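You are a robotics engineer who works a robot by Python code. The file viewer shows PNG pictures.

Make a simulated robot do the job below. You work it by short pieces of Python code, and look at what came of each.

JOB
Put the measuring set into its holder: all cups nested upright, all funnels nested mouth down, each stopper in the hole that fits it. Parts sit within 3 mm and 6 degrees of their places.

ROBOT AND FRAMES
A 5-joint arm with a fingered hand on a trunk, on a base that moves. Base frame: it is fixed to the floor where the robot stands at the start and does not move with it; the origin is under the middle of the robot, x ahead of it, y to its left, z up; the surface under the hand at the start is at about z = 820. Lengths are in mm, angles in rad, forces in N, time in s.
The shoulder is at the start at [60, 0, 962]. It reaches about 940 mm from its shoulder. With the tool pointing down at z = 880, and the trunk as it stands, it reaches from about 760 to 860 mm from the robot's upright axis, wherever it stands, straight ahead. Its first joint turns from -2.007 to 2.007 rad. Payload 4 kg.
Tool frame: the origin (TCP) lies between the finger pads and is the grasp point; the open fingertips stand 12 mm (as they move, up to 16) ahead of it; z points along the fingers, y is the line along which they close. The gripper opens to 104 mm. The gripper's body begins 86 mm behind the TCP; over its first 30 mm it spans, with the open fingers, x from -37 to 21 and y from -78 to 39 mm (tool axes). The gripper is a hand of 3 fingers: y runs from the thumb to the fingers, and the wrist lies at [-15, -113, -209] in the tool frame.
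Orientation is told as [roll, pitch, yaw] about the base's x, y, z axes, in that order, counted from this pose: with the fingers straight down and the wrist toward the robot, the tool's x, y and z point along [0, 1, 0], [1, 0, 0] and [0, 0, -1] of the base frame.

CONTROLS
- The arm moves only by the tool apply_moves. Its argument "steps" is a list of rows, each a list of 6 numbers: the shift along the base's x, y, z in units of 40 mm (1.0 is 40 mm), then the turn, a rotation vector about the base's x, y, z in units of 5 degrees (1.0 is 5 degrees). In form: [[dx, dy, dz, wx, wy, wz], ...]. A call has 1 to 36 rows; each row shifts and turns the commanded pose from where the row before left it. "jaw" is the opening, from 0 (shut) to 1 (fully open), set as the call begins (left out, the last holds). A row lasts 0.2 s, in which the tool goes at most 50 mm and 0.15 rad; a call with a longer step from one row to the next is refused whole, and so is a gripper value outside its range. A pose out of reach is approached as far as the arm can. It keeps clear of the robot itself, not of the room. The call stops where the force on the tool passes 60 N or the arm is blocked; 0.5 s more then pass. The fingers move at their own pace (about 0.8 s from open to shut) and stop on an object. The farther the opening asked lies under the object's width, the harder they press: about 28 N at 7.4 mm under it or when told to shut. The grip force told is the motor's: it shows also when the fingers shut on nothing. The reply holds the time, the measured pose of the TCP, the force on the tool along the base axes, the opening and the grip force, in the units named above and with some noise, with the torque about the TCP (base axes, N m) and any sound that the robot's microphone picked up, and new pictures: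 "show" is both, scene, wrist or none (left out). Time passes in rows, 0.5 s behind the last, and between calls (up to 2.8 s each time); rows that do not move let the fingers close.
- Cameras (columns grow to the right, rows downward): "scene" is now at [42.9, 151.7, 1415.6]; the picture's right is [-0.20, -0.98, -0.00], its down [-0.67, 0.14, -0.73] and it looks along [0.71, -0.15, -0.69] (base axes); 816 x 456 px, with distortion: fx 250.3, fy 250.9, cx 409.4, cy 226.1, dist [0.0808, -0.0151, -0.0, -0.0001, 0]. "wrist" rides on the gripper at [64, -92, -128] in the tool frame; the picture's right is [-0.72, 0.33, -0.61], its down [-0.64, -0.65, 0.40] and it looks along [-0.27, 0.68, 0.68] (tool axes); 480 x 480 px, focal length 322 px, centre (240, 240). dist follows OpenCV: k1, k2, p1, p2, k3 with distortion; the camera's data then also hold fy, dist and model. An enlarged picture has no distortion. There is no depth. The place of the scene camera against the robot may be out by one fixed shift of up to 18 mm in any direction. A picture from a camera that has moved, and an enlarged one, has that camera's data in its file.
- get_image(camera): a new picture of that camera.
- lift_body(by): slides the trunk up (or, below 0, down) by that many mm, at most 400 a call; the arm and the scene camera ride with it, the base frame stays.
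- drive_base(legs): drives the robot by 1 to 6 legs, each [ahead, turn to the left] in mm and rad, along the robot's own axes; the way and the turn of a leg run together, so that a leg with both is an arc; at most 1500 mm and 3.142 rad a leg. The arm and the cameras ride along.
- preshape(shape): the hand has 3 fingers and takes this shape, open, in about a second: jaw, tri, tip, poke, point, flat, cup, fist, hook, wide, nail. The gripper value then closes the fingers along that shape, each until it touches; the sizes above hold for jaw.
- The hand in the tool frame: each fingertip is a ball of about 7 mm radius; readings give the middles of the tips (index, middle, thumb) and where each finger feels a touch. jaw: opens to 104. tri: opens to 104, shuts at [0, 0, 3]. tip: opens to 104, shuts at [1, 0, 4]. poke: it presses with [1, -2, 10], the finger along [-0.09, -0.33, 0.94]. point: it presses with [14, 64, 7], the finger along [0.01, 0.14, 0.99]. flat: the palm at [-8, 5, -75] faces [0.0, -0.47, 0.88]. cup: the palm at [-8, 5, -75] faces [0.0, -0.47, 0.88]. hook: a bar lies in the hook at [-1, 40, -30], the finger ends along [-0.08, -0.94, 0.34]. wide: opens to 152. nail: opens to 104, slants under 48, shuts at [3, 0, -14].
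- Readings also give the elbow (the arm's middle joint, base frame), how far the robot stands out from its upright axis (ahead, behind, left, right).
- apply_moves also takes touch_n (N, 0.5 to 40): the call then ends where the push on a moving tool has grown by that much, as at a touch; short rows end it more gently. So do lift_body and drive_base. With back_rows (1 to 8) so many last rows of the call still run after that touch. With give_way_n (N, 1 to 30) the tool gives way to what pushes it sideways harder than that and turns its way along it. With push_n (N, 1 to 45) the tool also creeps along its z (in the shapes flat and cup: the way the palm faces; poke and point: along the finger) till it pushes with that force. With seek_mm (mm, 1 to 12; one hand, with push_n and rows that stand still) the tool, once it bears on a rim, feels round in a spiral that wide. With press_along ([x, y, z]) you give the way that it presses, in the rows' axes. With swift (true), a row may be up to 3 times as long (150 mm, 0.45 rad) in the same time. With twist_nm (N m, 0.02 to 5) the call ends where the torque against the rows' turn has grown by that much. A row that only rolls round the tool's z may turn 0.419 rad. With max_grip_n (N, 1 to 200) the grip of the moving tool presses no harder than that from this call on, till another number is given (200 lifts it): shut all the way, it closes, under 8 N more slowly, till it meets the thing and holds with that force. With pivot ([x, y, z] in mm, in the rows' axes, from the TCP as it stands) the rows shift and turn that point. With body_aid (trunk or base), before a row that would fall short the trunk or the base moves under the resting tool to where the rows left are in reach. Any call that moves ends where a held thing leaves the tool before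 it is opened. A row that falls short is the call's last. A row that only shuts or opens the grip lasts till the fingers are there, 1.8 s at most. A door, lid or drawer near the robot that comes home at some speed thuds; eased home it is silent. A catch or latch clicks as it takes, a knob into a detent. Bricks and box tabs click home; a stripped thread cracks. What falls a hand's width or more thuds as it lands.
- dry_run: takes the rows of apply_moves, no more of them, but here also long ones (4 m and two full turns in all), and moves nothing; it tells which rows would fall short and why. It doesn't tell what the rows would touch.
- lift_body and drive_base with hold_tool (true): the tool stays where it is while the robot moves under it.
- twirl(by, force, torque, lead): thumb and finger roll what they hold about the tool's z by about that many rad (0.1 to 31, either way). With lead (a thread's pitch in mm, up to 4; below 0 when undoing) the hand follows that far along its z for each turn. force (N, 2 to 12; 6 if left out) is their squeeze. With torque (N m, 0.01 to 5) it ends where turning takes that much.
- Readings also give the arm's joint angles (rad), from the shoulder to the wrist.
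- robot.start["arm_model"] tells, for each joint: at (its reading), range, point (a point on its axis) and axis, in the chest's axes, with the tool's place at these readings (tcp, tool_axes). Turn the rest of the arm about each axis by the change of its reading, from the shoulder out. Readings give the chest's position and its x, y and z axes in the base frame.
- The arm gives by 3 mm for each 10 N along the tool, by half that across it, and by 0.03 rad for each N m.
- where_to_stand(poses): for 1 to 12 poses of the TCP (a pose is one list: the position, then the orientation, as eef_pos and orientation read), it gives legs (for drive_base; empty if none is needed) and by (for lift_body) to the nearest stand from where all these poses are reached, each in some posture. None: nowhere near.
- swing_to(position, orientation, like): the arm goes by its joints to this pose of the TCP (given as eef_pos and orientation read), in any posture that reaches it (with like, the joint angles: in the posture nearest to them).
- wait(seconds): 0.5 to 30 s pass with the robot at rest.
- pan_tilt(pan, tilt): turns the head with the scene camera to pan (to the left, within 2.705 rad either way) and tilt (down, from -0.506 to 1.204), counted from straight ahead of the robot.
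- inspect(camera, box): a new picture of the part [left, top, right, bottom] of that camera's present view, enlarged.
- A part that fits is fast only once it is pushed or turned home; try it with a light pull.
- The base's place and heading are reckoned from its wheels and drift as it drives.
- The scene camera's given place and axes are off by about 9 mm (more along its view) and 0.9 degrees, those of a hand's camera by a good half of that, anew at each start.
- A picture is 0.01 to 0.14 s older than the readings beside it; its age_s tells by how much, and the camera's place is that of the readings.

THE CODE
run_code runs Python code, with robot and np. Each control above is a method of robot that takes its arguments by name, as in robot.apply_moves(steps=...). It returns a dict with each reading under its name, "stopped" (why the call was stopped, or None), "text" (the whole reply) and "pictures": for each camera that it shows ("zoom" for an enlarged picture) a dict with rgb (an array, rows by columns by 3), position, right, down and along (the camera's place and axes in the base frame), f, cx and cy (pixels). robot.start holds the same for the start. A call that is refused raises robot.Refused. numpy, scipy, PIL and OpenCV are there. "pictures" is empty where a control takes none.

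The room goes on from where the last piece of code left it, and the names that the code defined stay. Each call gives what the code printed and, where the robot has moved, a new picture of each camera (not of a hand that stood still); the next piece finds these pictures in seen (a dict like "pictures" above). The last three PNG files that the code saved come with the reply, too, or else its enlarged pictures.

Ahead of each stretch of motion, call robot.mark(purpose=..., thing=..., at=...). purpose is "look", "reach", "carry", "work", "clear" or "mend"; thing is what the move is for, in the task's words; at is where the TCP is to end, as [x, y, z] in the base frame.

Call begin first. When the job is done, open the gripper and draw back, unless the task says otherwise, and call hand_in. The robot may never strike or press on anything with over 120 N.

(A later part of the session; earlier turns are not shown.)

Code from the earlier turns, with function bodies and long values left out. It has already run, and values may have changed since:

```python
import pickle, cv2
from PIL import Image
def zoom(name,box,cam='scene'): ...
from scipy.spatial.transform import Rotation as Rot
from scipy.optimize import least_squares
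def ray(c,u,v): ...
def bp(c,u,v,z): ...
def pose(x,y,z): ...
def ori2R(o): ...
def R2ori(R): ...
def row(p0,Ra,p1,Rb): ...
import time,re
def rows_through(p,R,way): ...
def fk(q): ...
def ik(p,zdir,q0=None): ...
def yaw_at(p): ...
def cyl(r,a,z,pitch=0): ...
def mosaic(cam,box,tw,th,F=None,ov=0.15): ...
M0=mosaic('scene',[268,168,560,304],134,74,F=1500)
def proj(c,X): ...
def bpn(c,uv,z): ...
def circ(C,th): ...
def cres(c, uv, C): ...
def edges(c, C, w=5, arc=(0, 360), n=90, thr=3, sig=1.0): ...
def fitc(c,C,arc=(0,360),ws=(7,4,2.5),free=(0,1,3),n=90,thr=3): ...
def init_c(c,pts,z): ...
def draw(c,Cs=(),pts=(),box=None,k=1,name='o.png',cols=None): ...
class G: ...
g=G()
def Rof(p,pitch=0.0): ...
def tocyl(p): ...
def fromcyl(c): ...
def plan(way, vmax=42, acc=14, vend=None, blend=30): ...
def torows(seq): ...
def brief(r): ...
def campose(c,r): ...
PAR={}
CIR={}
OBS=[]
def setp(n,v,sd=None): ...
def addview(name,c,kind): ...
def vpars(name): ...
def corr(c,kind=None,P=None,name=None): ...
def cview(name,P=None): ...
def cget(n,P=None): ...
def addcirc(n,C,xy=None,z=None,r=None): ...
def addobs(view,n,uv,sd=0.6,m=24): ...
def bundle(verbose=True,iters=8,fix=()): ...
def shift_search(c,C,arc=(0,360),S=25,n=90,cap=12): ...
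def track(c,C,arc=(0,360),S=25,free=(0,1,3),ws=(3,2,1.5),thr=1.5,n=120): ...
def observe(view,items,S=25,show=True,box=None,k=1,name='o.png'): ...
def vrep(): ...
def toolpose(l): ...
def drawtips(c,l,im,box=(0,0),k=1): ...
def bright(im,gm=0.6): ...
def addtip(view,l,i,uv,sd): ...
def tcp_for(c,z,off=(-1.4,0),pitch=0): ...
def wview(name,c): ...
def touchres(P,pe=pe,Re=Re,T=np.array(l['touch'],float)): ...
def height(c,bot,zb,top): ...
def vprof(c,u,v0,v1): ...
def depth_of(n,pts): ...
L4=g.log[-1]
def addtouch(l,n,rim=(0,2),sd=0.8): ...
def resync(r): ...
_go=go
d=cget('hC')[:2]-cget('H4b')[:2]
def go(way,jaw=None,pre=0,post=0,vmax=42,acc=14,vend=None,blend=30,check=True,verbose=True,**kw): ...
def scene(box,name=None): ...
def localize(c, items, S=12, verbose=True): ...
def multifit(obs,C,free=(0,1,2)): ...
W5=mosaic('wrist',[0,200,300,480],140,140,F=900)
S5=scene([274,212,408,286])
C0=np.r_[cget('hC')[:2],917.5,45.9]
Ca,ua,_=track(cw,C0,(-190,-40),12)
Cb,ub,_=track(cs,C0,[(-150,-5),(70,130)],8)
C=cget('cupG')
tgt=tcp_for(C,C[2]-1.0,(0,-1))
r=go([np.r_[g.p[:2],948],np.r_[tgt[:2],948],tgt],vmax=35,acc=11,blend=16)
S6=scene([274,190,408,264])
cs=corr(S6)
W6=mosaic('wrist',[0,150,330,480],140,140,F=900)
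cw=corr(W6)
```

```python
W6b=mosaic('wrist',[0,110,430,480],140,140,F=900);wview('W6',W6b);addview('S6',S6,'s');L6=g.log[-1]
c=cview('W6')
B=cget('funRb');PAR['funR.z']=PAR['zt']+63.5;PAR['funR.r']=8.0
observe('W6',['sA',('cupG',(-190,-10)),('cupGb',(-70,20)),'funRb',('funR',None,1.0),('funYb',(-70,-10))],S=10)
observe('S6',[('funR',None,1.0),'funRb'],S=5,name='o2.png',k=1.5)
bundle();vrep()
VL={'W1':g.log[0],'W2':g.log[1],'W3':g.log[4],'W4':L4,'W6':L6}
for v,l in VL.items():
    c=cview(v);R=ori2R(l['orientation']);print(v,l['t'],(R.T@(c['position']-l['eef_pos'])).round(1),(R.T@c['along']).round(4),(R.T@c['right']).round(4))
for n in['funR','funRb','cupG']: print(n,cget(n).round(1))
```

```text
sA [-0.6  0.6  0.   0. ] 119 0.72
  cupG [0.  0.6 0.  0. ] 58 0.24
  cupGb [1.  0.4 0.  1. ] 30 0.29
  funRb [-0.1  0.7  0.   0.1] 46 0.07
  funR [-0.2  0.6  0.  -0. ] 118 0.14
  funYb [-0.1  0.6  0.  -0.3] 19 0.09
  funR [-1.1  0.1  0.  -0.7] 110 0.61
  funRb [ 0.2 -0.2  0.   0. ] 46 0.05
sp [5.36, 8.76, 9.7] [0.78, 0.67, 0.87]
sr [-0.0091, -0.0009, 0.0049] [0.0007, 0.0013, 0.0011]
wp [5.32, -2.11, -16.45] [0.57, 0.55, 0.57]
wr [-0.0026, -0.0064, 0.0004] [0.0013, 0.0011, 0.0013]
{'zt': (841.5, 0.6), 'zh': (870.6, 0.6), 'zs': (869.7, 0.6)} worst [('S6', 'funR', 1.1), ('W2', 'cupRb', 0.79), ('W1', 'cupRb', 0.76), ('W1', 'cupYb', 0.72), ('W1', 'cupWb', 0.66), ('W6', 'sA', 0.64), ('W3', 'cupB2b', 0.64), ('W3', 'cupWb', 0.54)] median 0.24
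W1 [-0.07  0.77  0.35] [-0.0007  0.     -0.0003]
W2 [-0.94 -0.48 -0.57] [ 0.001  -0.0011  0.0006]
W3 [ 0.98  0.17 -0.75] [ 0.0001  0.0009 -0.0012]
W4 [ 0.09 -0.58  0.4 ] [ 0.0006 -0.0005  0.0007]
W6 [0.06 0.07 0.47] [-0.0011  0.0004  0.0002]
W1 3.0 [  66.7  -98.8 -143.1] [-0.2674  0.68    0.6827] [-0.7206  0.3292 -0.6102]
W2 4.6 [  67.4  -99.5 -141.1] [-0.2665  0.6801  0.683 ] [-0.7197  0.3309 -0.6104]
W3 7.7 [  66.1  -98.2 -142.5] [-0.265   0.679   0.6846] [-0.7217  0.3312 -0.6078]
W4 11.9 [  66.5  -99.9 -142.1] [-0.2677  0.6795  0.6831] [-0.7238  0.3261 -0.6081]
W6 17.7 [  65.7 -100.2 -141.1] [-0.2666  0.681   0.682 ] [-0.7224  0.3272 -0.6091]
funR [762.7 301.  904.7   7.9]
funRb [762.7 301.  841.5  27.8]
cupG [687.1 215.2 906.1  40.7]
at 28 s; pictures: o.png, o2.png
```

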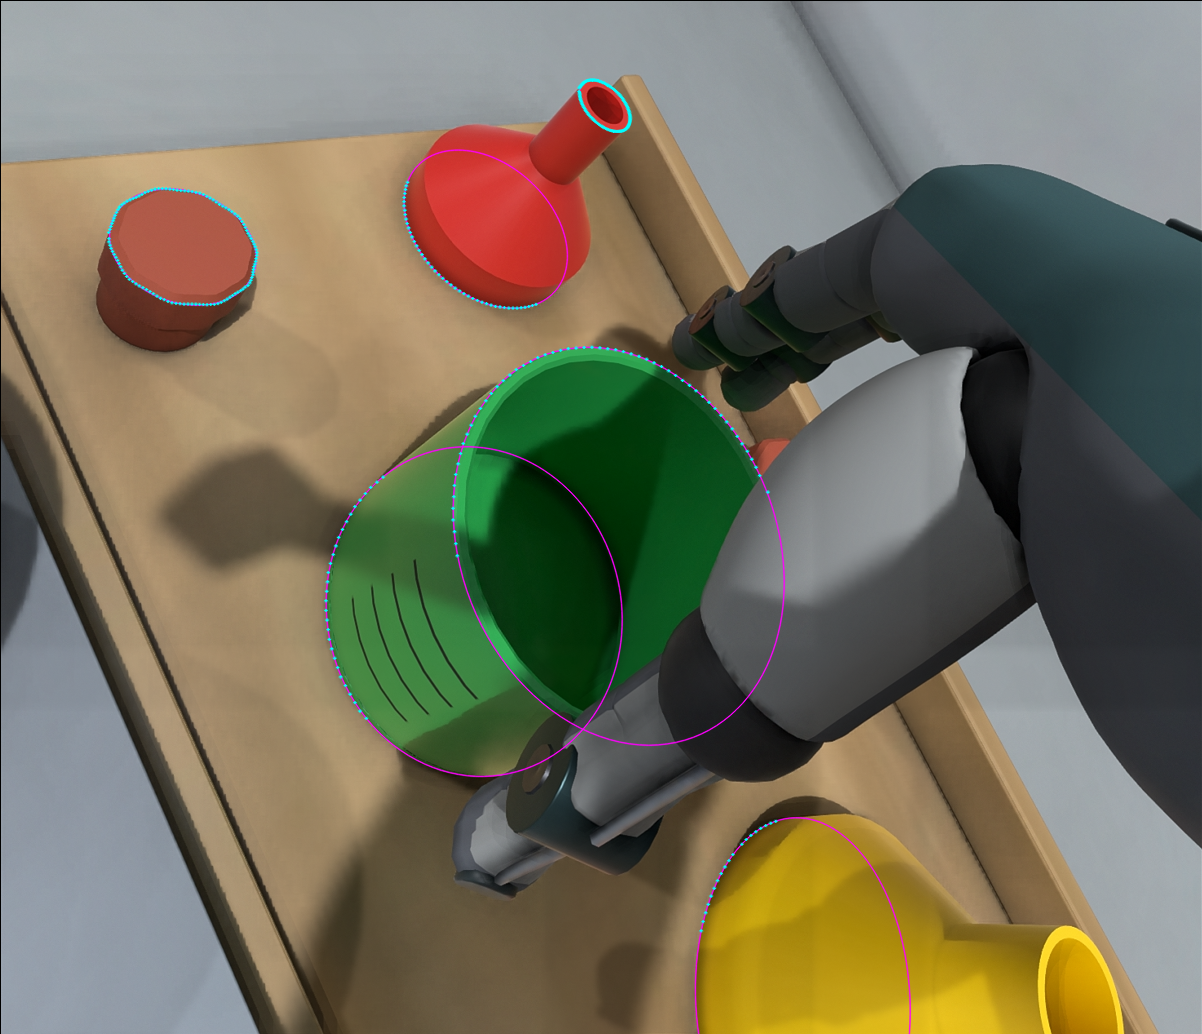

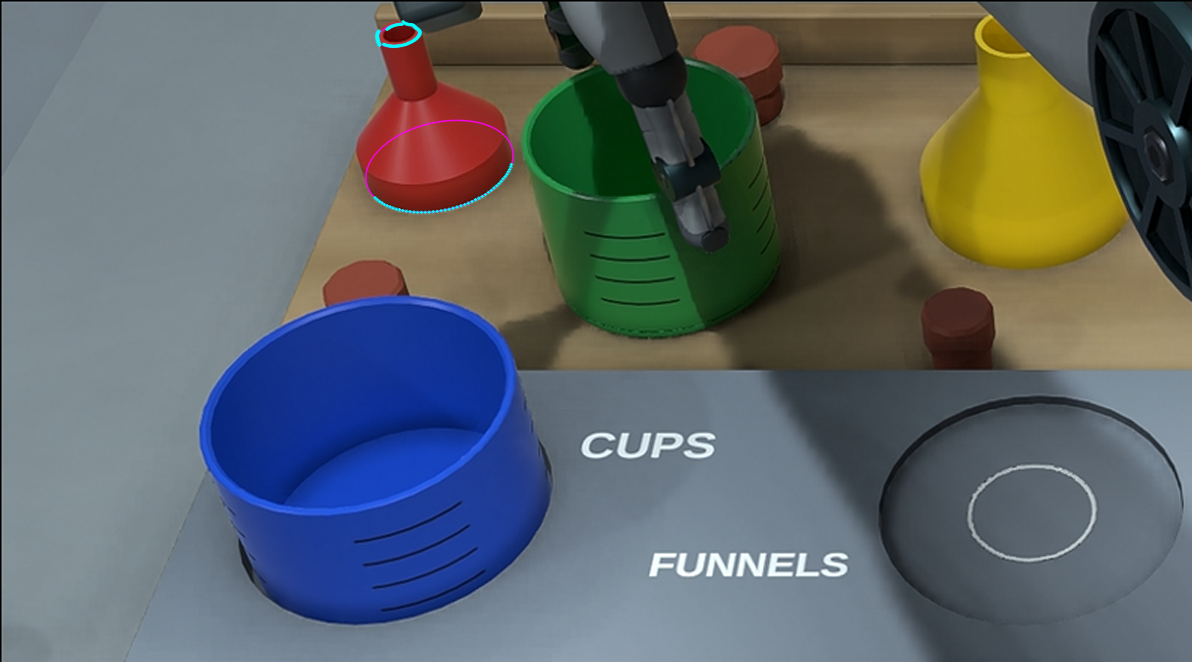

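```python
OBS[:]=[o for o in OBS if not(o[0]=='S6' and o[1]=='funR')]
MOUNT_P=np.array([66.5,-99.3,-142.0])
robot.mark(purpose='reach',thing='green cup',at=g.p.round().tolist())
r=go([g.p+[0.3,0.2,-2]],jaw=0.0,post=4,max_grip_n=12)
```

```text
stopped: None {'t': 29.5, 'eef_pos': [686.3, 214.8, 905.7], 'orientation': [-0.004, 0.002, 0.312], 'contact_force': [-0.5, 0.0, 0.2], 'opening': 82.1, 'finger_force': 12.3, 'fingertips': [[6.0, 55.1, 4.4], [-10.7, 46.0, 4.1], [0.5, -46.1, 2.9]]} {'mean force': [0.47, -0.1, -0.1], 'touch': [None, [-9.3, 40.3, 3.2], [0.5, -38.8, 2.9]]}
  rows 5 cmd [687.6 215.5 904. ] [0.    0.    0.308] err [-1.3 -0.7  1.7]
at 29 s; pictures: scene, wrist
```

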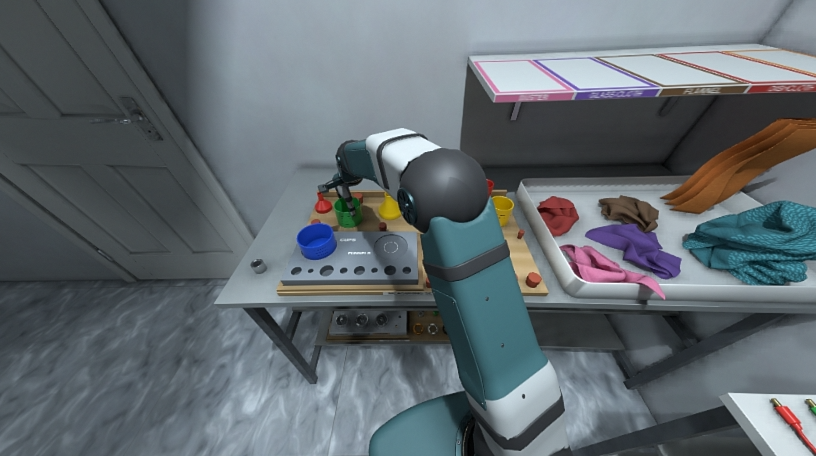

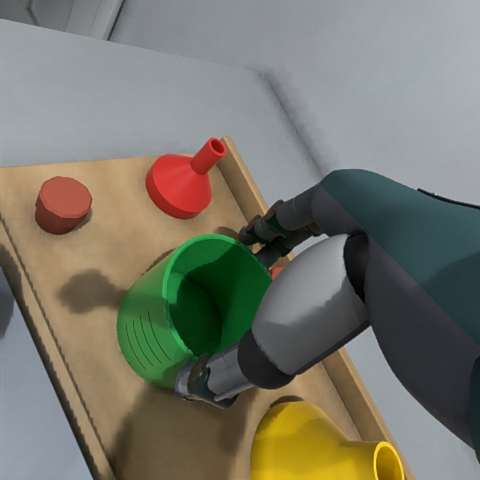

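```python
r=robot.wait(seconds=0.5);g.log.append({k:v for k,v in r.items() if k!='pictures'});brief(r)
z=zoom('z',[150,170,330,350],'wrist')
```

```text
stopped: None {'t': 30.0, 'eef_pos': [686.6, 214.9, 905.6], 'orientation': [-0.004, 0.002, 0.312], 'contact_force': [0.0, -0.1, 0.0], 'opening': 78.8, 'finger_force': 11.9, 'fingertips': [[6.1, 49.0, 5.2], [-10.7, 46.0, 4.1], [1.0, -42.6, 3.1]]} {'mean force': [-0.42, -0.36, 0.24], 'touch': [[6.0, 42.9, -1.0], [-10.0, 42.0, 4.0], [-0.2, -36.8, 2.7]]}
z 858.4 240.0 186.7 (480, 480, 3)
at 30 s; pictures: scene, wrist, z.png
```

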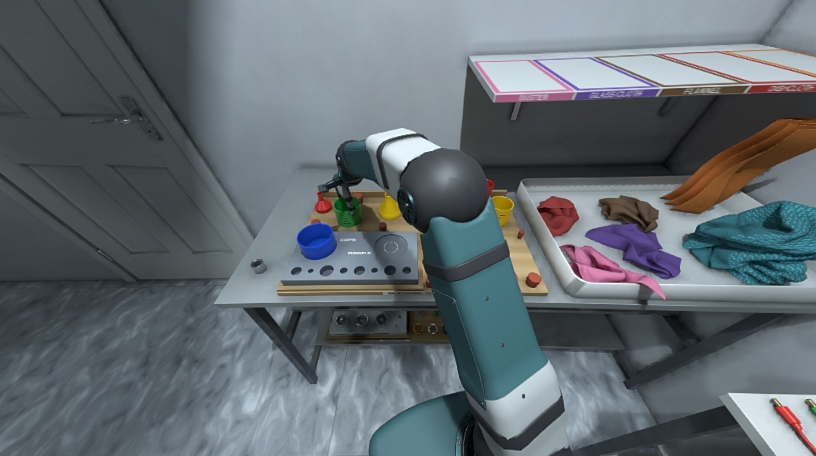

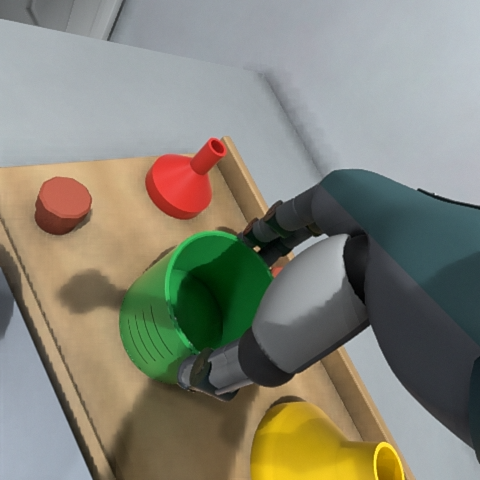

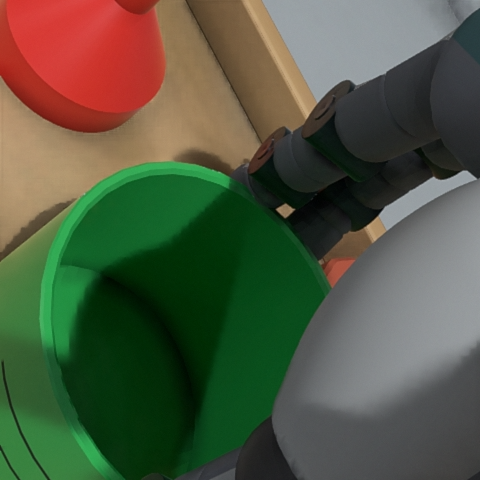

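```python
NEST=np.array([557.0,300.0]);g.rim=np.array([557.3,299.6,918.2,45.9])
tgt=tcp_for(NEST,989,(0,2.5))
robot.mark(purpose='carry',thing='green cup',at=[round(tgt[0]),round(tgt[1]),930])
r=go([np.r_[g.p[:2],1000],np.r_[tgt[:2],1000,0,12],tgt],vmax=38,acc=10,blend=45,post=1)
def hover_pics():
    w=mosaic('wrist',[0,190,290,480],160,160,F=900);s=scene([274,195,408,286]);return w,s
W7,S7=hover_pics();cs=corr(S7);cw=localize(W7,['h1','h2'])
l=g.log[-1];pe,Re=np.array(l['eef_pos']),ori2R(l['orientation'])
top=pe+Re@[0,2.5,-1];HC=[np.r_[top,40.7],np.r_[top-[0,0,64.6],40.3],g.rim]
draw(cw,HC,name='o.png');draw(cs,HC,name='o2.png',k=1.5);
```

```text
stopped: None {'t': 32.7, 'eef_pos': [555.2, 298.4, 989.2], 'orientation': [0.003, 0.002, 0.513], 'contact_force': [0.3, 0.4, -1.6], 'opening': 78.6, 'finger_force': 11.9, 'fingertips': [[5.8, 48.5, 5.5], [-10.7, 46.0, 4.1], [1.0, -42.6, 3.1]]} {'touch': [[6.4, 43.5, -1.1], [-9.5, 40.8, 4.0], [1.4, -37.1, 3.6]]}
  rows 12 cmd [554.8 298.8 989. ] [0.    0.    0.517] err [ 0.4 -0.4  0.2]
   lm h1 [-0.7 -0.8  0.   0. ] 91 0.14
   lm h2 [-0.7 -0.8  0.   0. ] 120 0.08
   pose corr [ 0.05 -0.71  0.42] [0.0006 0.0004 0.0004]
at 33 s; pictures: scene, wrist, o.png, o2.png
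```

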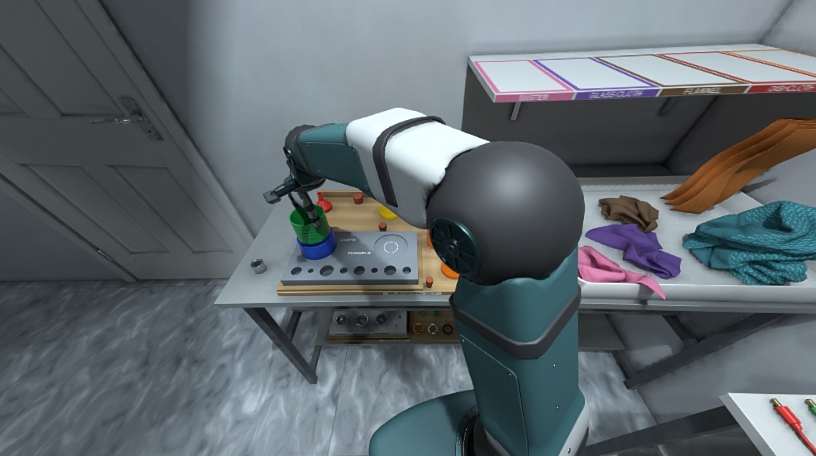

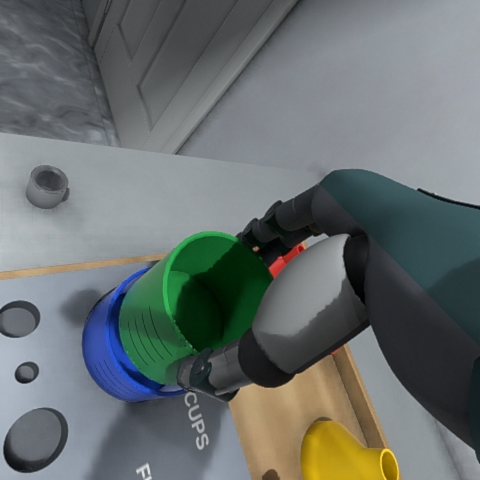

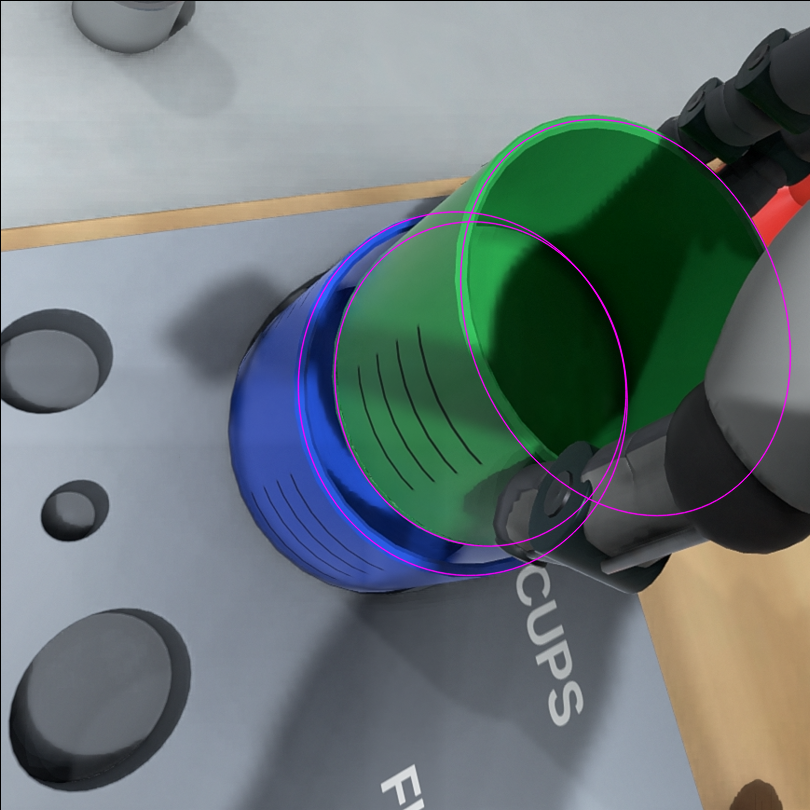

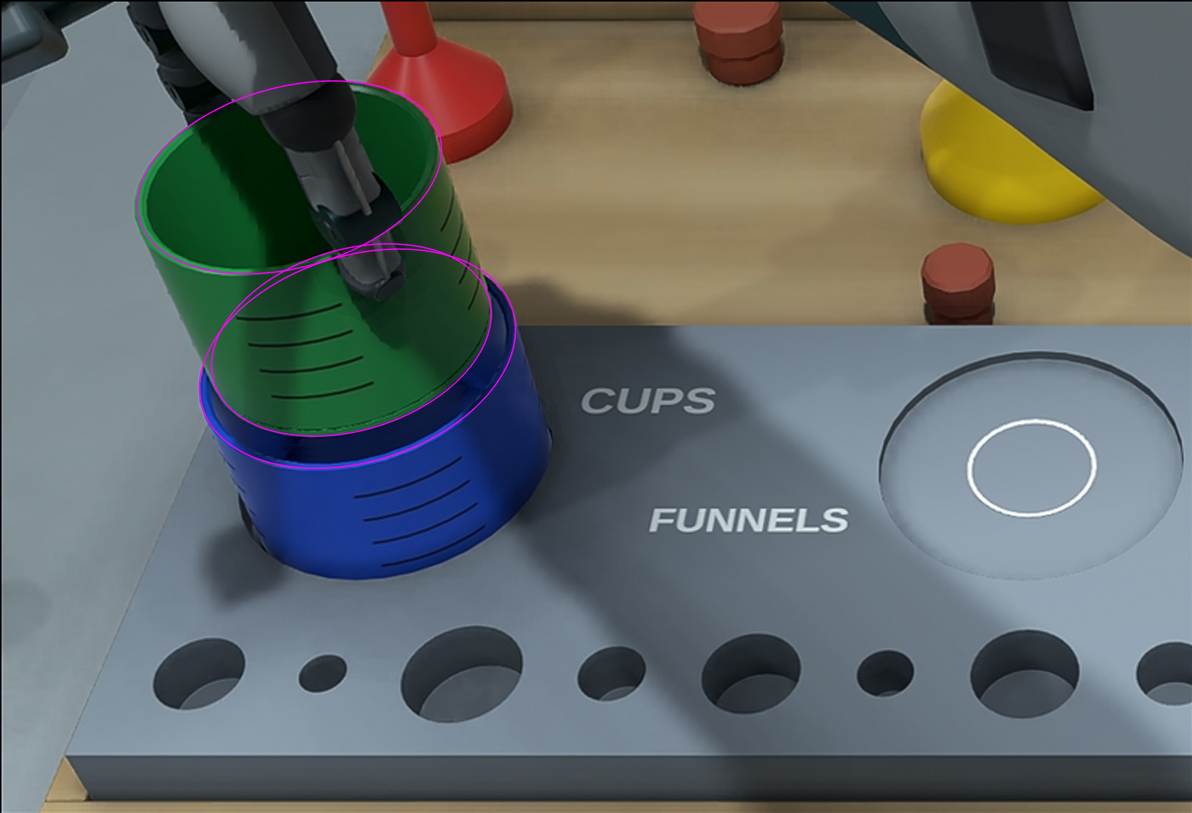

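```python
def held_cup(cw,cs,top,rt,rb,h,S=12,aw=(-190,-30),asc=[(-150,-5),(70,130)],ab=(-70,20)):
    C0=np.r_[top,rt]
    Ca,ua,e1=track(cw,C0,aw,S);Cb,ub,e2=track(cs,C0,asc,S)
    T,e=multifit([(cw,ua),(cs,ub)],C0)
    B0=np.r_[T[:2],T[2]-h,rb]
    Cc,uc,e3=track(cw,B0,ab,S,free=(0,1));Cd,ud,e4=track(cs,B0,(-70,70),S,free=(0,1))
    B,eb=multifit([(cw,uc),(cs,ud)],B0,free=(0,1))
    print('top',T.round(1),round(e,2),'each',Ca.round(1),Cb.round(1),'\nbase',B.round(1),round(eb,2),'each',Cc.round(1),Cd.round(1))
    i1=draw(cw,[T,B],[ua,uc],name=None);i2=draw(cs,[T,B],[ub,ud],name=None,box=[40,0,420,460],k=1.7)
    H=max(i1.shape[0],i2.shape[0]);pad=lambda i:np.pad(i,((0,H-i.shape[0]),(0,0),(0,0)))
    Image.fromarray(np.hstack([pad(i1),pad(i2)])).save('o.png')
    return T,B
T,B=held_cup(cw,cs,top,40.7,40.3,64.6)
print('in tool',Re.T@(T[:3]-pe),Re.T@(B[:3]-pe))
```

```text
top [557.6 300.9 989.6  40.7] 0.17 each [557.  300.3 990.2  41.3] [556.6 300.4 990.2  40.7] 
base [557.6 300.4 925.   40.3] 0.2 each [557.4 300.4 925.   40.3] [558.  300.3 925.   40.3]
in tool [ 1.0000612   3.29939216 -0.38308034] [ 0.41644889  3.2039529  64.2157796 ]
at 33 s; pictures: o.png
```

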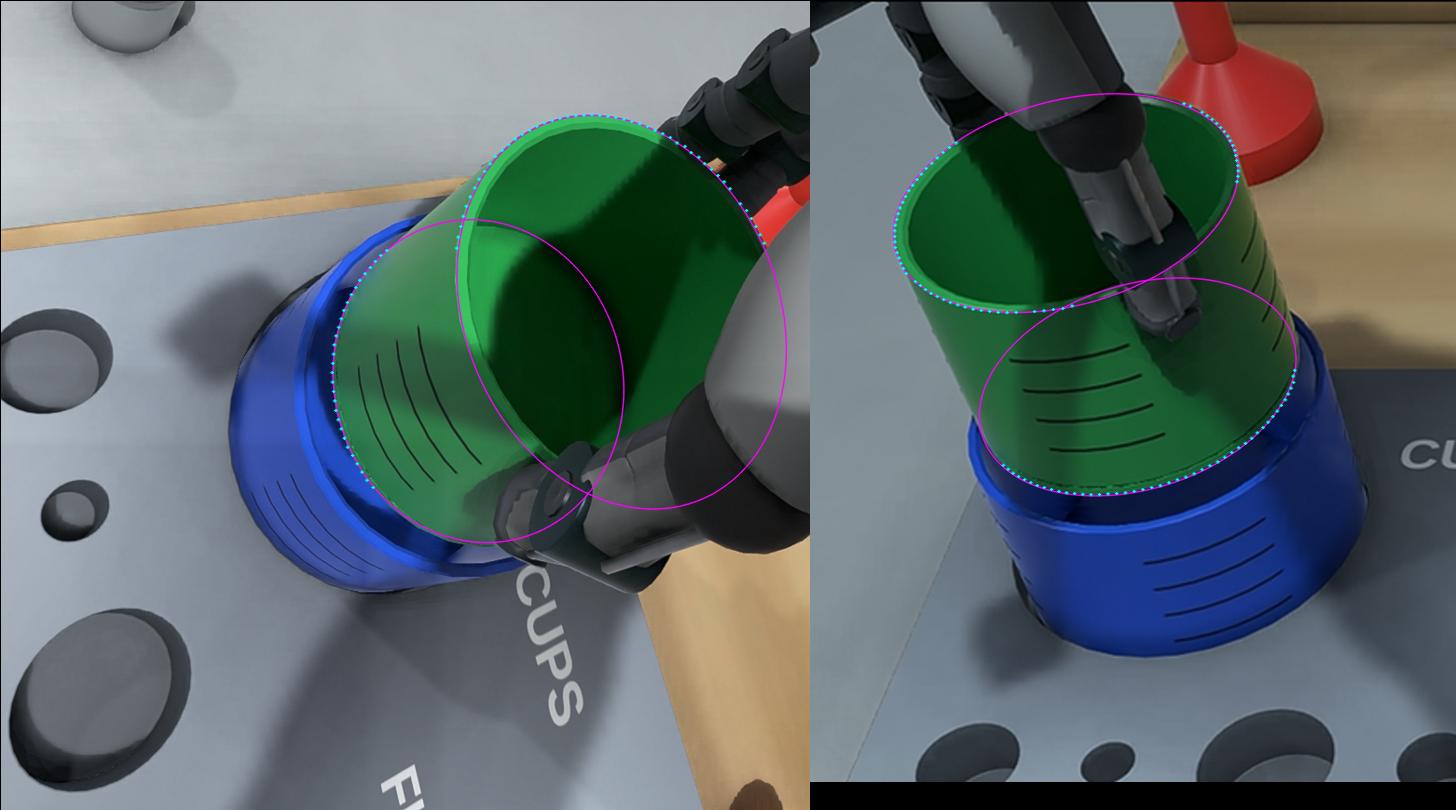

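```python
d=NEST-B[:2];tgt=np.r_[g.p[:2]+d,930.0]
robot.mark(purpose='carry',thing='green cup',at=tgt.round().tolist())
r=go([np.r_[tgt[:2],g.p[2]-5],tgt],vmax=5,acc=5,vend=2.5,blend=2,touch_n=3.5)
W8,S8=hover_pics();cs=corr(S8);cw=localize(W8,['h1','h2'])
l=g.log[-1];pe,Re=np.array(l['eef_pos']),ori2R(l['orientation'])
def rim(cw,cs,C0,aw=(-190,-30),asc=[(-150,-5),(70,130)],S=10,extra=()):
    Ca,ua,e1=track(cw,C0,aw,S);Cb,ub,e2=track(cs,C0,asc,S);T,e=multifit([(cw,ua),(cs,ub)],C0)
    print('rim',T.round(1),round(e,2),'each',Ca.round(1),Cb.round(1))
    i1=draw(cw,[T,*extra],[ua],name=None);i2=draw(cs,[T,*extra],[ub],name=None,box=[40,0,420,460],k=1.7)
    H=max(i1.shape[0],i2.shape[0]);pad=lambda i:np.pad(i,((0,H-i.shape[0]),(0,0),(0,0)))
    Image.fromarray(np.hstack([pad(i1),pad(i2)])).save('o.png');return T
T=rim(cw,cs,np.r_[pe+Re@[1,3.3,-0.4],40.7])
```

```text
stopped: None {'t': 35.6, 'eef_pos': [555.2, 297.6, 931.0], 'orientation': [0.003, 0.002, 0.513], 'contact_force': [0.7, -0.6, -1.0], 'opening': 81.0, 'finger_force': 11.6, 'fingertips': [[5.5, 50.7, 5.5], [-11.0, 46.6, 5.3], [1.0, -42.6, 3.1]]} {'touch': [[5.8, 43.4, 0.1], [-8.6, 41.9, 5.0], [1.1, -36.7, 3.1]]}
  rows 13 cmd [554.2 298.3 930. ] [0.    0.    0.517] err [ 1.  -0.7  1. ]
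   lm h1 [-0.6 -0.8  0.   0.1] 120 0.21
   lm h2 [-0.6 -1.   0.   0. ] 120 0.11
   pose corr [-0.3  -0.71  0.88] [0.0004 0.0001 0.0004]
rim [558.1 301.6 930.1  40.7] 0.15 each [556.8 302.  931.4  40.2] [556.8 301.1 931.4  40.5]
at 36 s; pictures: scene, wrist, o.png
```

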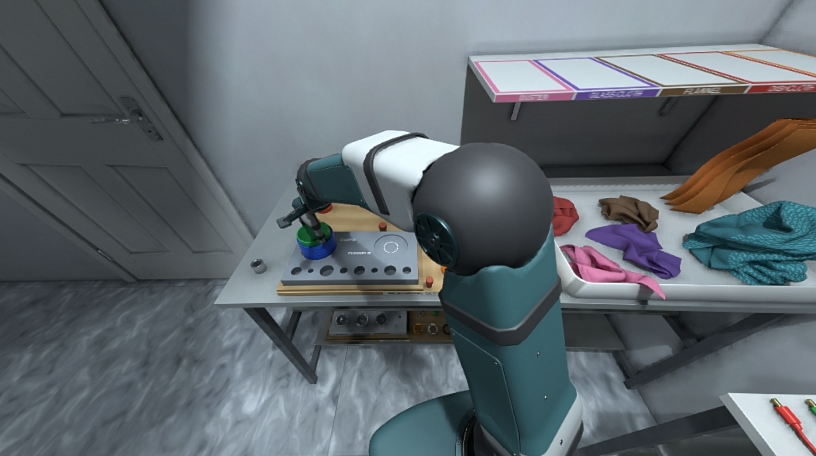

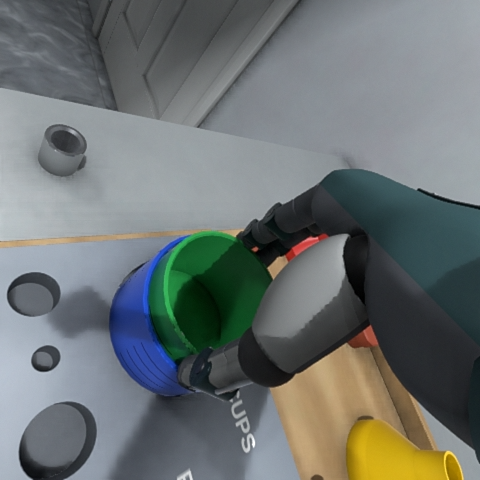

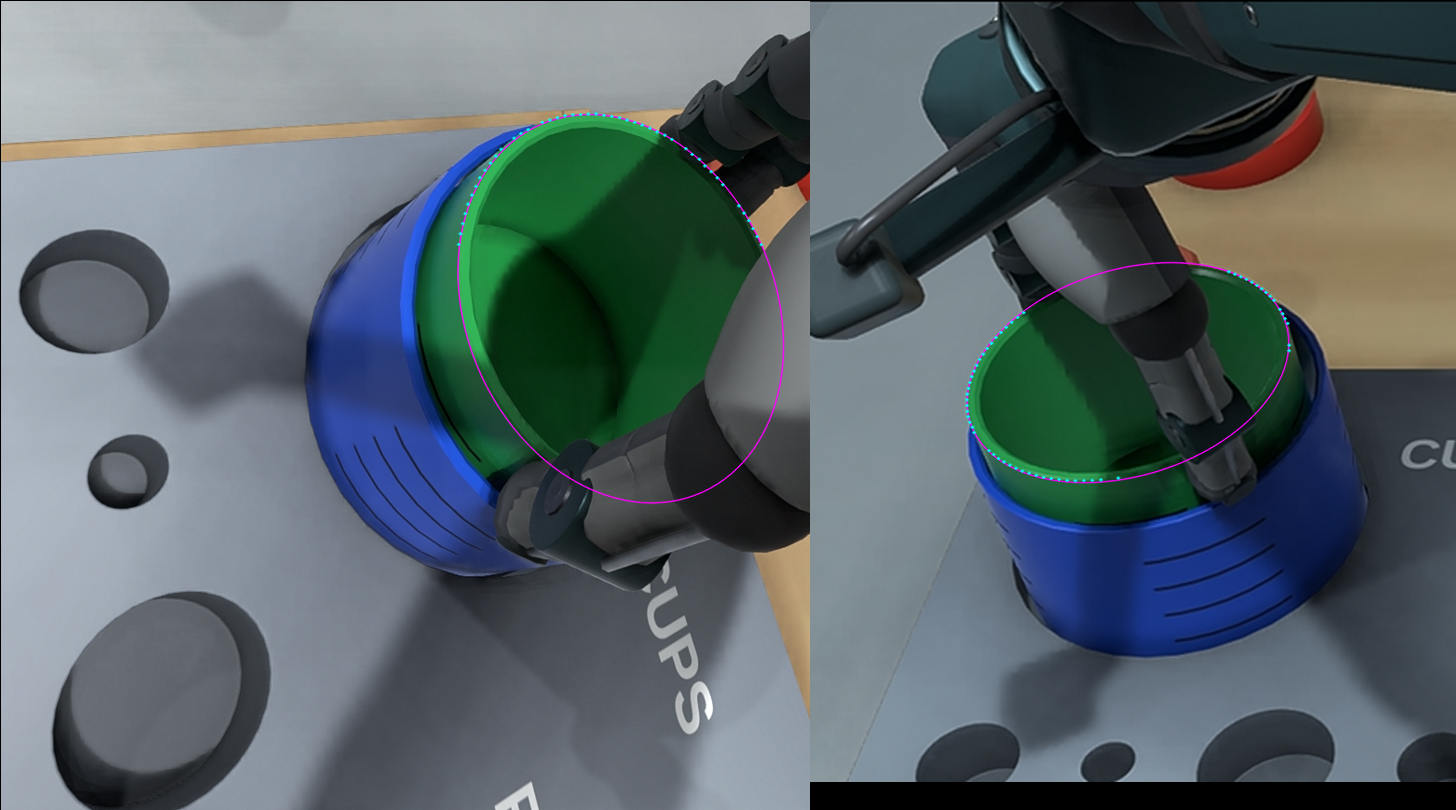

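```python
robot.mark(purpose='carry',thing='green cup',at=g.p.round().tolist())
r=go([g.p+[-0.3,-1.3,-0.8]])
robot.mark(purpose='clear',thing='green cup',at=g.p.round().tolist())
r=go([],pre=1,jaw=0.95)
W8,S8=hover_pics();cs=corr(S8);cw=localize(W8,['h1','h2'])
T=rim(cw,cs,np.r_[NEST,925.3,40.7],extra=[g.rim])
```

```text
stopped: None {'t': 36.3, 'eef_pos': [553.9, 296.3, 930.5], 'orientation': [0.002, -0.002, 0.514], 'contact_force': [-0.6, 0.7, 0.9], 'opening': 81.0, 'finger_force': 11.9, 'fingertips': [[5.5, 50.7, 5.5], [-9.9, 45.7, 4.7], [1.0, -42.6, 3.1]]} {'touch': [[5.7, 42.8, -0.7], [-9.3, 44.2, 6.3], [1.6, -36.2, 3.3]]}
  rows 1 cmd [553.9 297.  929.2] [0.    0.    0.515] err [-0.  -0.7  1.3]
stopped: None {'t': 37.4, 'eef_pos': [553.6, 295.7, 930.9], 'orientation': [0.002, -0.001, 0.514], 'contact_force': [-0.2, -0.2, -0.4], 'opening': 96.1, 'finger_force': 0.1, 'fingertips': [[6.3, 55.6, 3.7], [-11.2, 56.9, 3.8], [-0.1, -58.0, 2.7]]} {'mean force': [0.0, 0.27, 0.6]}
  rows 1 cmd [553.9 297.  929.2] [0.    0.    0.515] err [-0.3 -1.3  1.7]
   lm h1 [-0.5 -1.9  0.  -0. ] 120 0.2
   lm h2 [-0.4 -1.8  0.  -0. ] 120 0.1
   pose corr [-0.19 -1.72  0.  ] [ 0.0005 -0.0001  0.0005]
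rim [554.4 300.1 926.4  40.7] 0.1 each [555.2 300.3 925.3  40.9] [555.6 300.3 925.3  40.8]
at 37 s; pictures: scene, wrist, o.png
```

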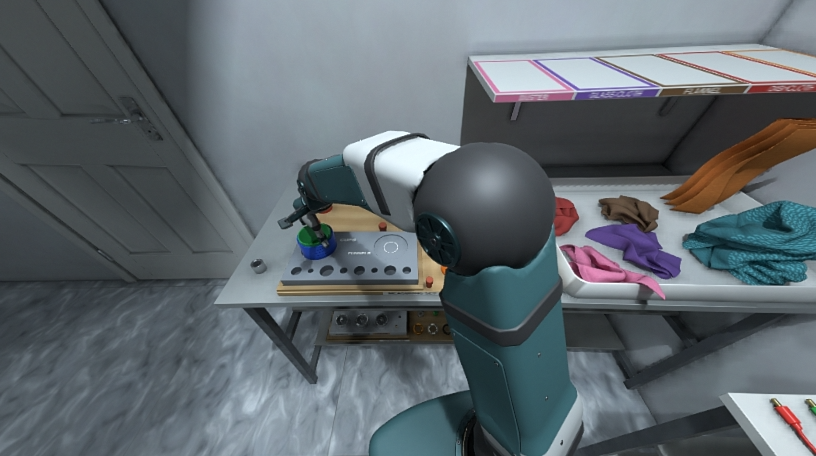

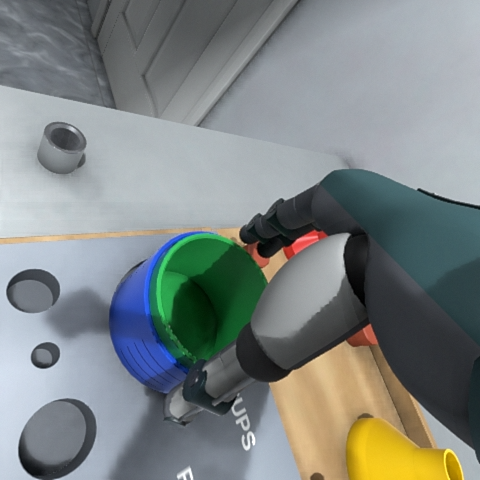

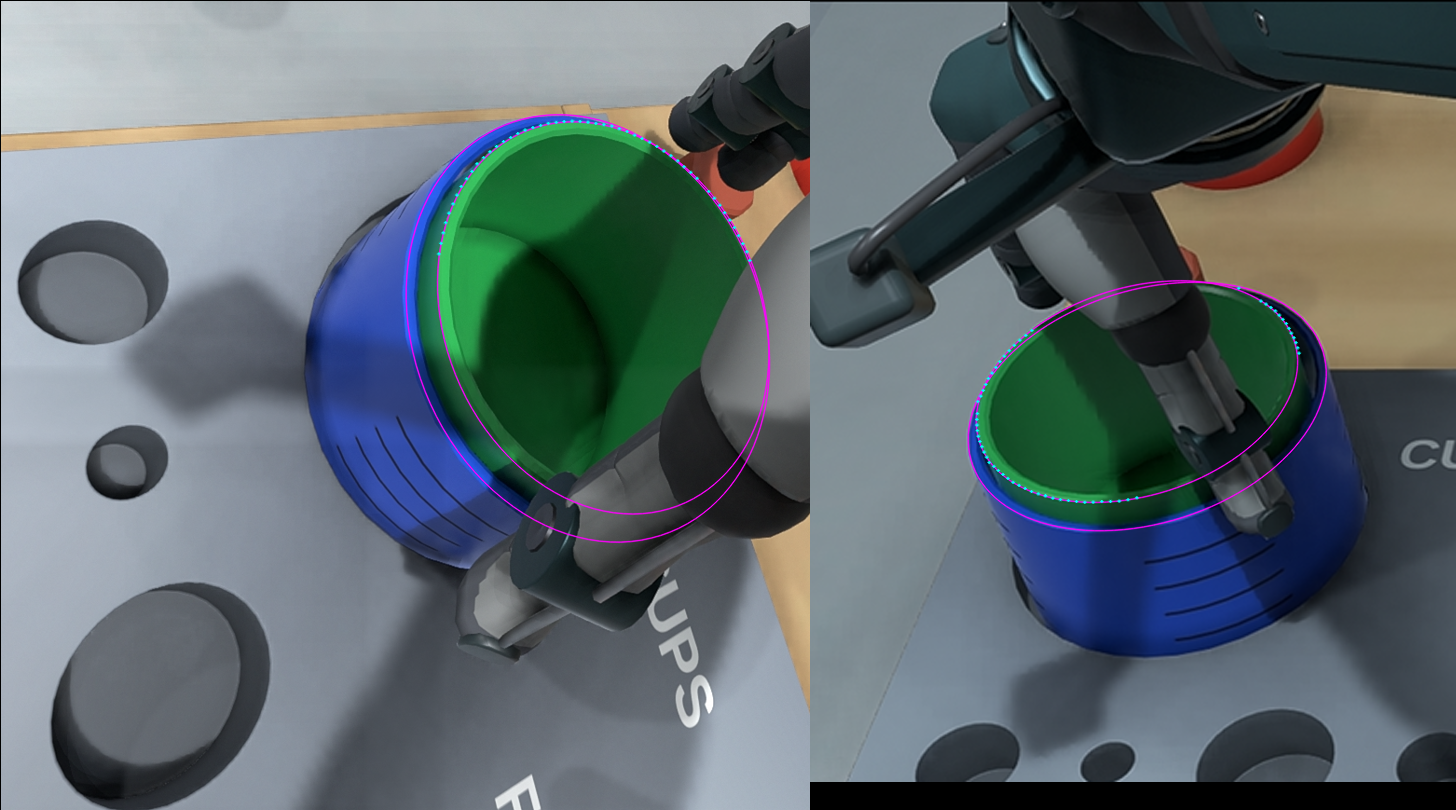

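```python
c=cview('W1');Cb=cget('cupB')
Ci,ui,e=track(c,np.r_[Cb[:3],43.2],(0,360),0,free=(3,),ws=(3,2,1.5));print('inner rim',Ci.round(2),e)
pts=np.array([(283,856),(200,866),(150,893),(380,895),(420,945)],float)
s=least_squares(lambda x:cres(c,pts,np.r_[Cb[:2],x]),[845,43]);print(s.x,s.fun,PAR['zt'])
Cf,uf,e=fitc(c,np.r_[Cb[:2],s.x],(110,250),ws=(3,2),free=(2,3),thr=1);print('floor',Cf.round(2),e,len(uf))
i1=draw(c,[Cf,Ci],[uf],box=[40,770,560,1250],k=1.6,name=None)
i2=draw(cview('W3'),box=[415,150,555,280],k=768/130,name=None)
Image.fromarray(np.hstack([i1,i2[:768]])).save('o.png')
# nest: joint adjustment with the present views
wview('W8',W8);addview('S8',S8,'s')
addcirc('nB',g.rim,r='cupB.r');addcirc('nG',T,r='cupG.r')
observe('W8',['h1','h2','h3',('nB',(-100,20),1.2),('nG',(-190,-30),1.2)],S=10,name='o2.png')
observe('S8',[('nB',[(-100,-5),(60,110)],1.2),('nG',[(-140,-5),(70,130)],1.2),'h1','h3','h5','hF'],S=3,name='o3.png',k=1.5)
```

```text
code11:14: RuntimeWarning: invalid value encountered in divide
  th=th+np.clip(((uv-a)*t).sum(1)/(t*t).sum(1),-.3,.3)
inner rim [ 449.07 -176.78  902.23   42.88] 0.7969165847785573
[834.39511717  45.59502908] [ 1.03999186 -1.13663893  0.34566056  1.1168215  -1.37841016] 841.4943117106253
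floor [ 449.07 -176.78  832.97   46.41] 1.6470051035517799 26
  h1 [-0.5 -1.9  0.  -0. ] 120 0.2
  h2 [-0.4 -1.8  0.  -0. ] 120 0.1
  h3 [-0.4 -1.7  0.  -0.1] 109 0.28
  nB [-1.6 -1.6  0.  -0.3] 40 0.28
  nG [-0.9 -1.4  0.  -0.3] 51 0.26
  nB [ 1.9  0.2  0.  -0. ] 31 0.57
  nG [ 0.  -0.1  0.   0. ] 56 0.29
  h1 [-0.  -0.1  0.  -0. ] 120 0.06
  h3 [-0.  -0.2  0.  -0. ] 120 0.07
  h5 [ 0.  -0.2  0.  -0. ] 120 0.06
  hF [-0.  -0.2  0.   0. ] 120 0.14
at 37 s; pictures: o.png, o2.png, o3.png
```

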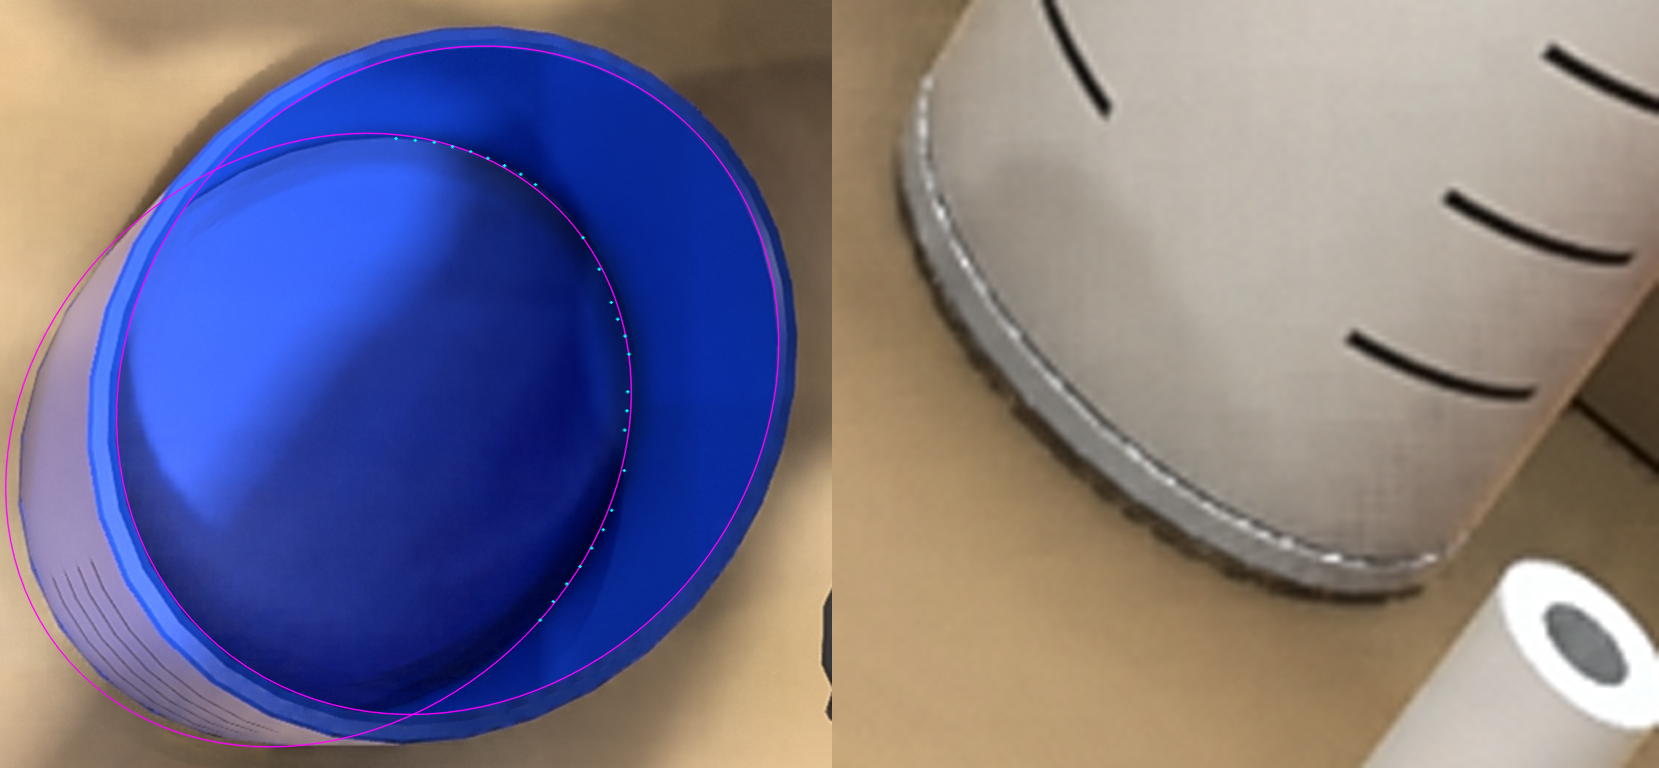

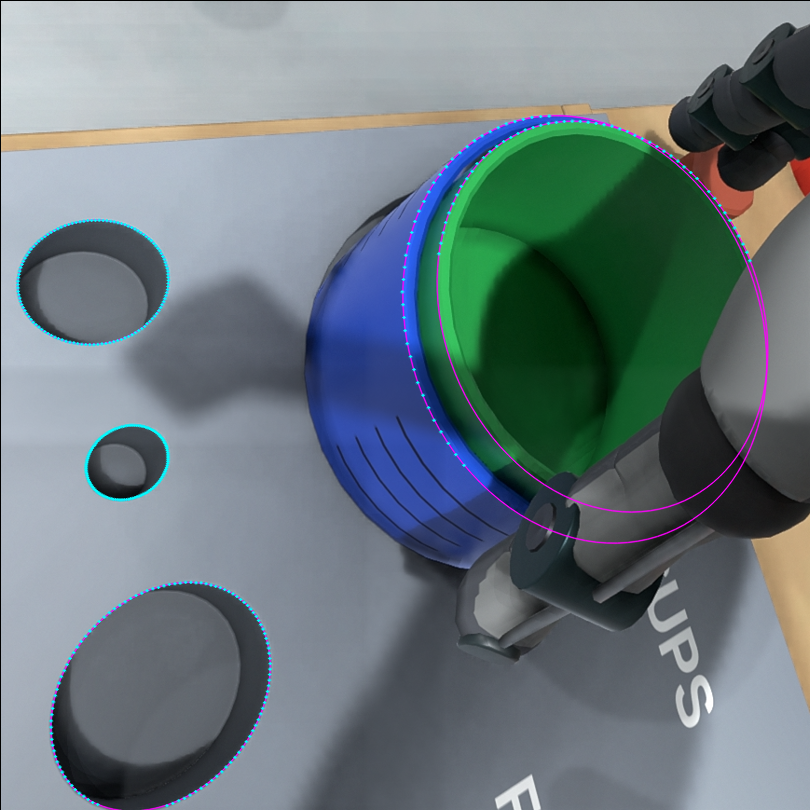

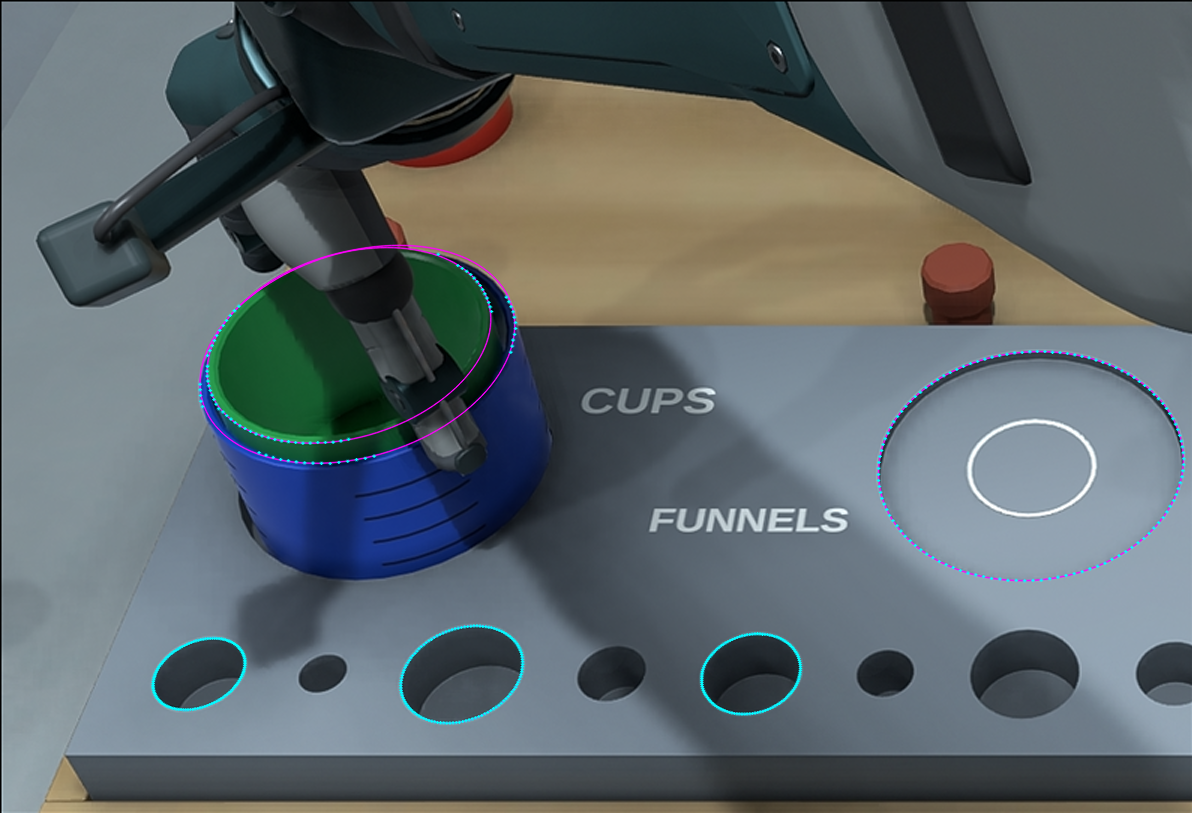

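```python
OBS[:]=[o for o in OBS if not(o[0]=='S8' and o[1]=='nB')]
observe('S6',[('nB',(90,270),1.0)],S=3,show=False)
# did the blue cup move between S6 and S8?
def patch(c,X,s=40):
    u,v=proj(c,X)[0];return cv2.getRectSubPix(c['rgb'],(2*s,s),(u,v)).astype(np.float32).mean(2)
for X in ([515,285,890],[467,278,870]):
    print(cv2.phaseCorrelate(patch(cview('S6'),X),patch(cview('S8'),X),cv2.createHanningWindow((80,40),cv2.CV_32F)))
bundle();vrep()
for n in['nB','nG','hC','cupB','cupG']: print(n,cget(n).round(1),[round(g.sd[k],1) for k in CIR[n]])
```

```text
nB [-0.9 -0.   0.  -0. ] 60 0.14
((-0.11431749148150772, -0.40171838895792433), 0.6207817164063454)
((31.171713156162248, 21.807007537755627), 0.07893111169338227)
sp [5.4, 9.06, 10.27] [0.74, 0.64, 0.8]
sr [-0.0086, -0.0008, 0.0049] [0.0007, 0.0012, 0.001]
wp [5.29, -2.22, -16.36] [0.56, 0.55, 0.55]
wr [-0.0023, -0.0059, 0.0008] [0.0013, 0.0011, 0.0013]
{'zt': (841.6, 0.6), 'zh': (870.6, 0.6), 'zs': (869.7, 0.6)} worst [('W2', 'cupRb', 0.79), ('W1', 'cupRb', 0.76), ('W1', 'cupYb', 0.72), ('W3', 'cupB2b', 0.67), ('W1', 'cupWb', 0.67), ('W6', 'sA', 0.64), ('W3', 'cupWb', 0.55), ('W1', 'cupW', 0.55)] median 0.23
W1 [-0.17  0.88  0.4 ] [-0.0008 -0.0001 -0.0005]
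W2 [-0.99 -0.42 -0.5 ] [ 0.0009 -0.0012  0.0004]
W3 [ 0.94  0.2  -0.67] [-0.      0.0008 -0.0014]
W4 [ 0.24 -0.12  0.43] [ 0.0004 -0.0008  0.0001]
W6 [0.19 0.42 0.4 ] [-0.0014  0.0004  0.    ]
W8 [-0.09 -1.02 -0.14] [0.0008 0.0006 0.0014]
nB [556.6 299.2 918.   45.8] [0.6, 0.7, 0.6, 0.1]
nG [554.5 299.8 926.1  40.7] [0.8, 0.7, 0.8, 0.1]
hC [556.6 300.  870.6  47.7] [0.6, 0.7, 0.6, 0.1]
cupB [ 449.2 -176.8  902.3   45.8] [0.4, 0.6, 0.5, 0.1]
cupG [687.1 214.9 906.1  40.7] [0.6, 0.8, 0.6, 0.1]
at 37 s; pictures: none, as the robot has not moved
```

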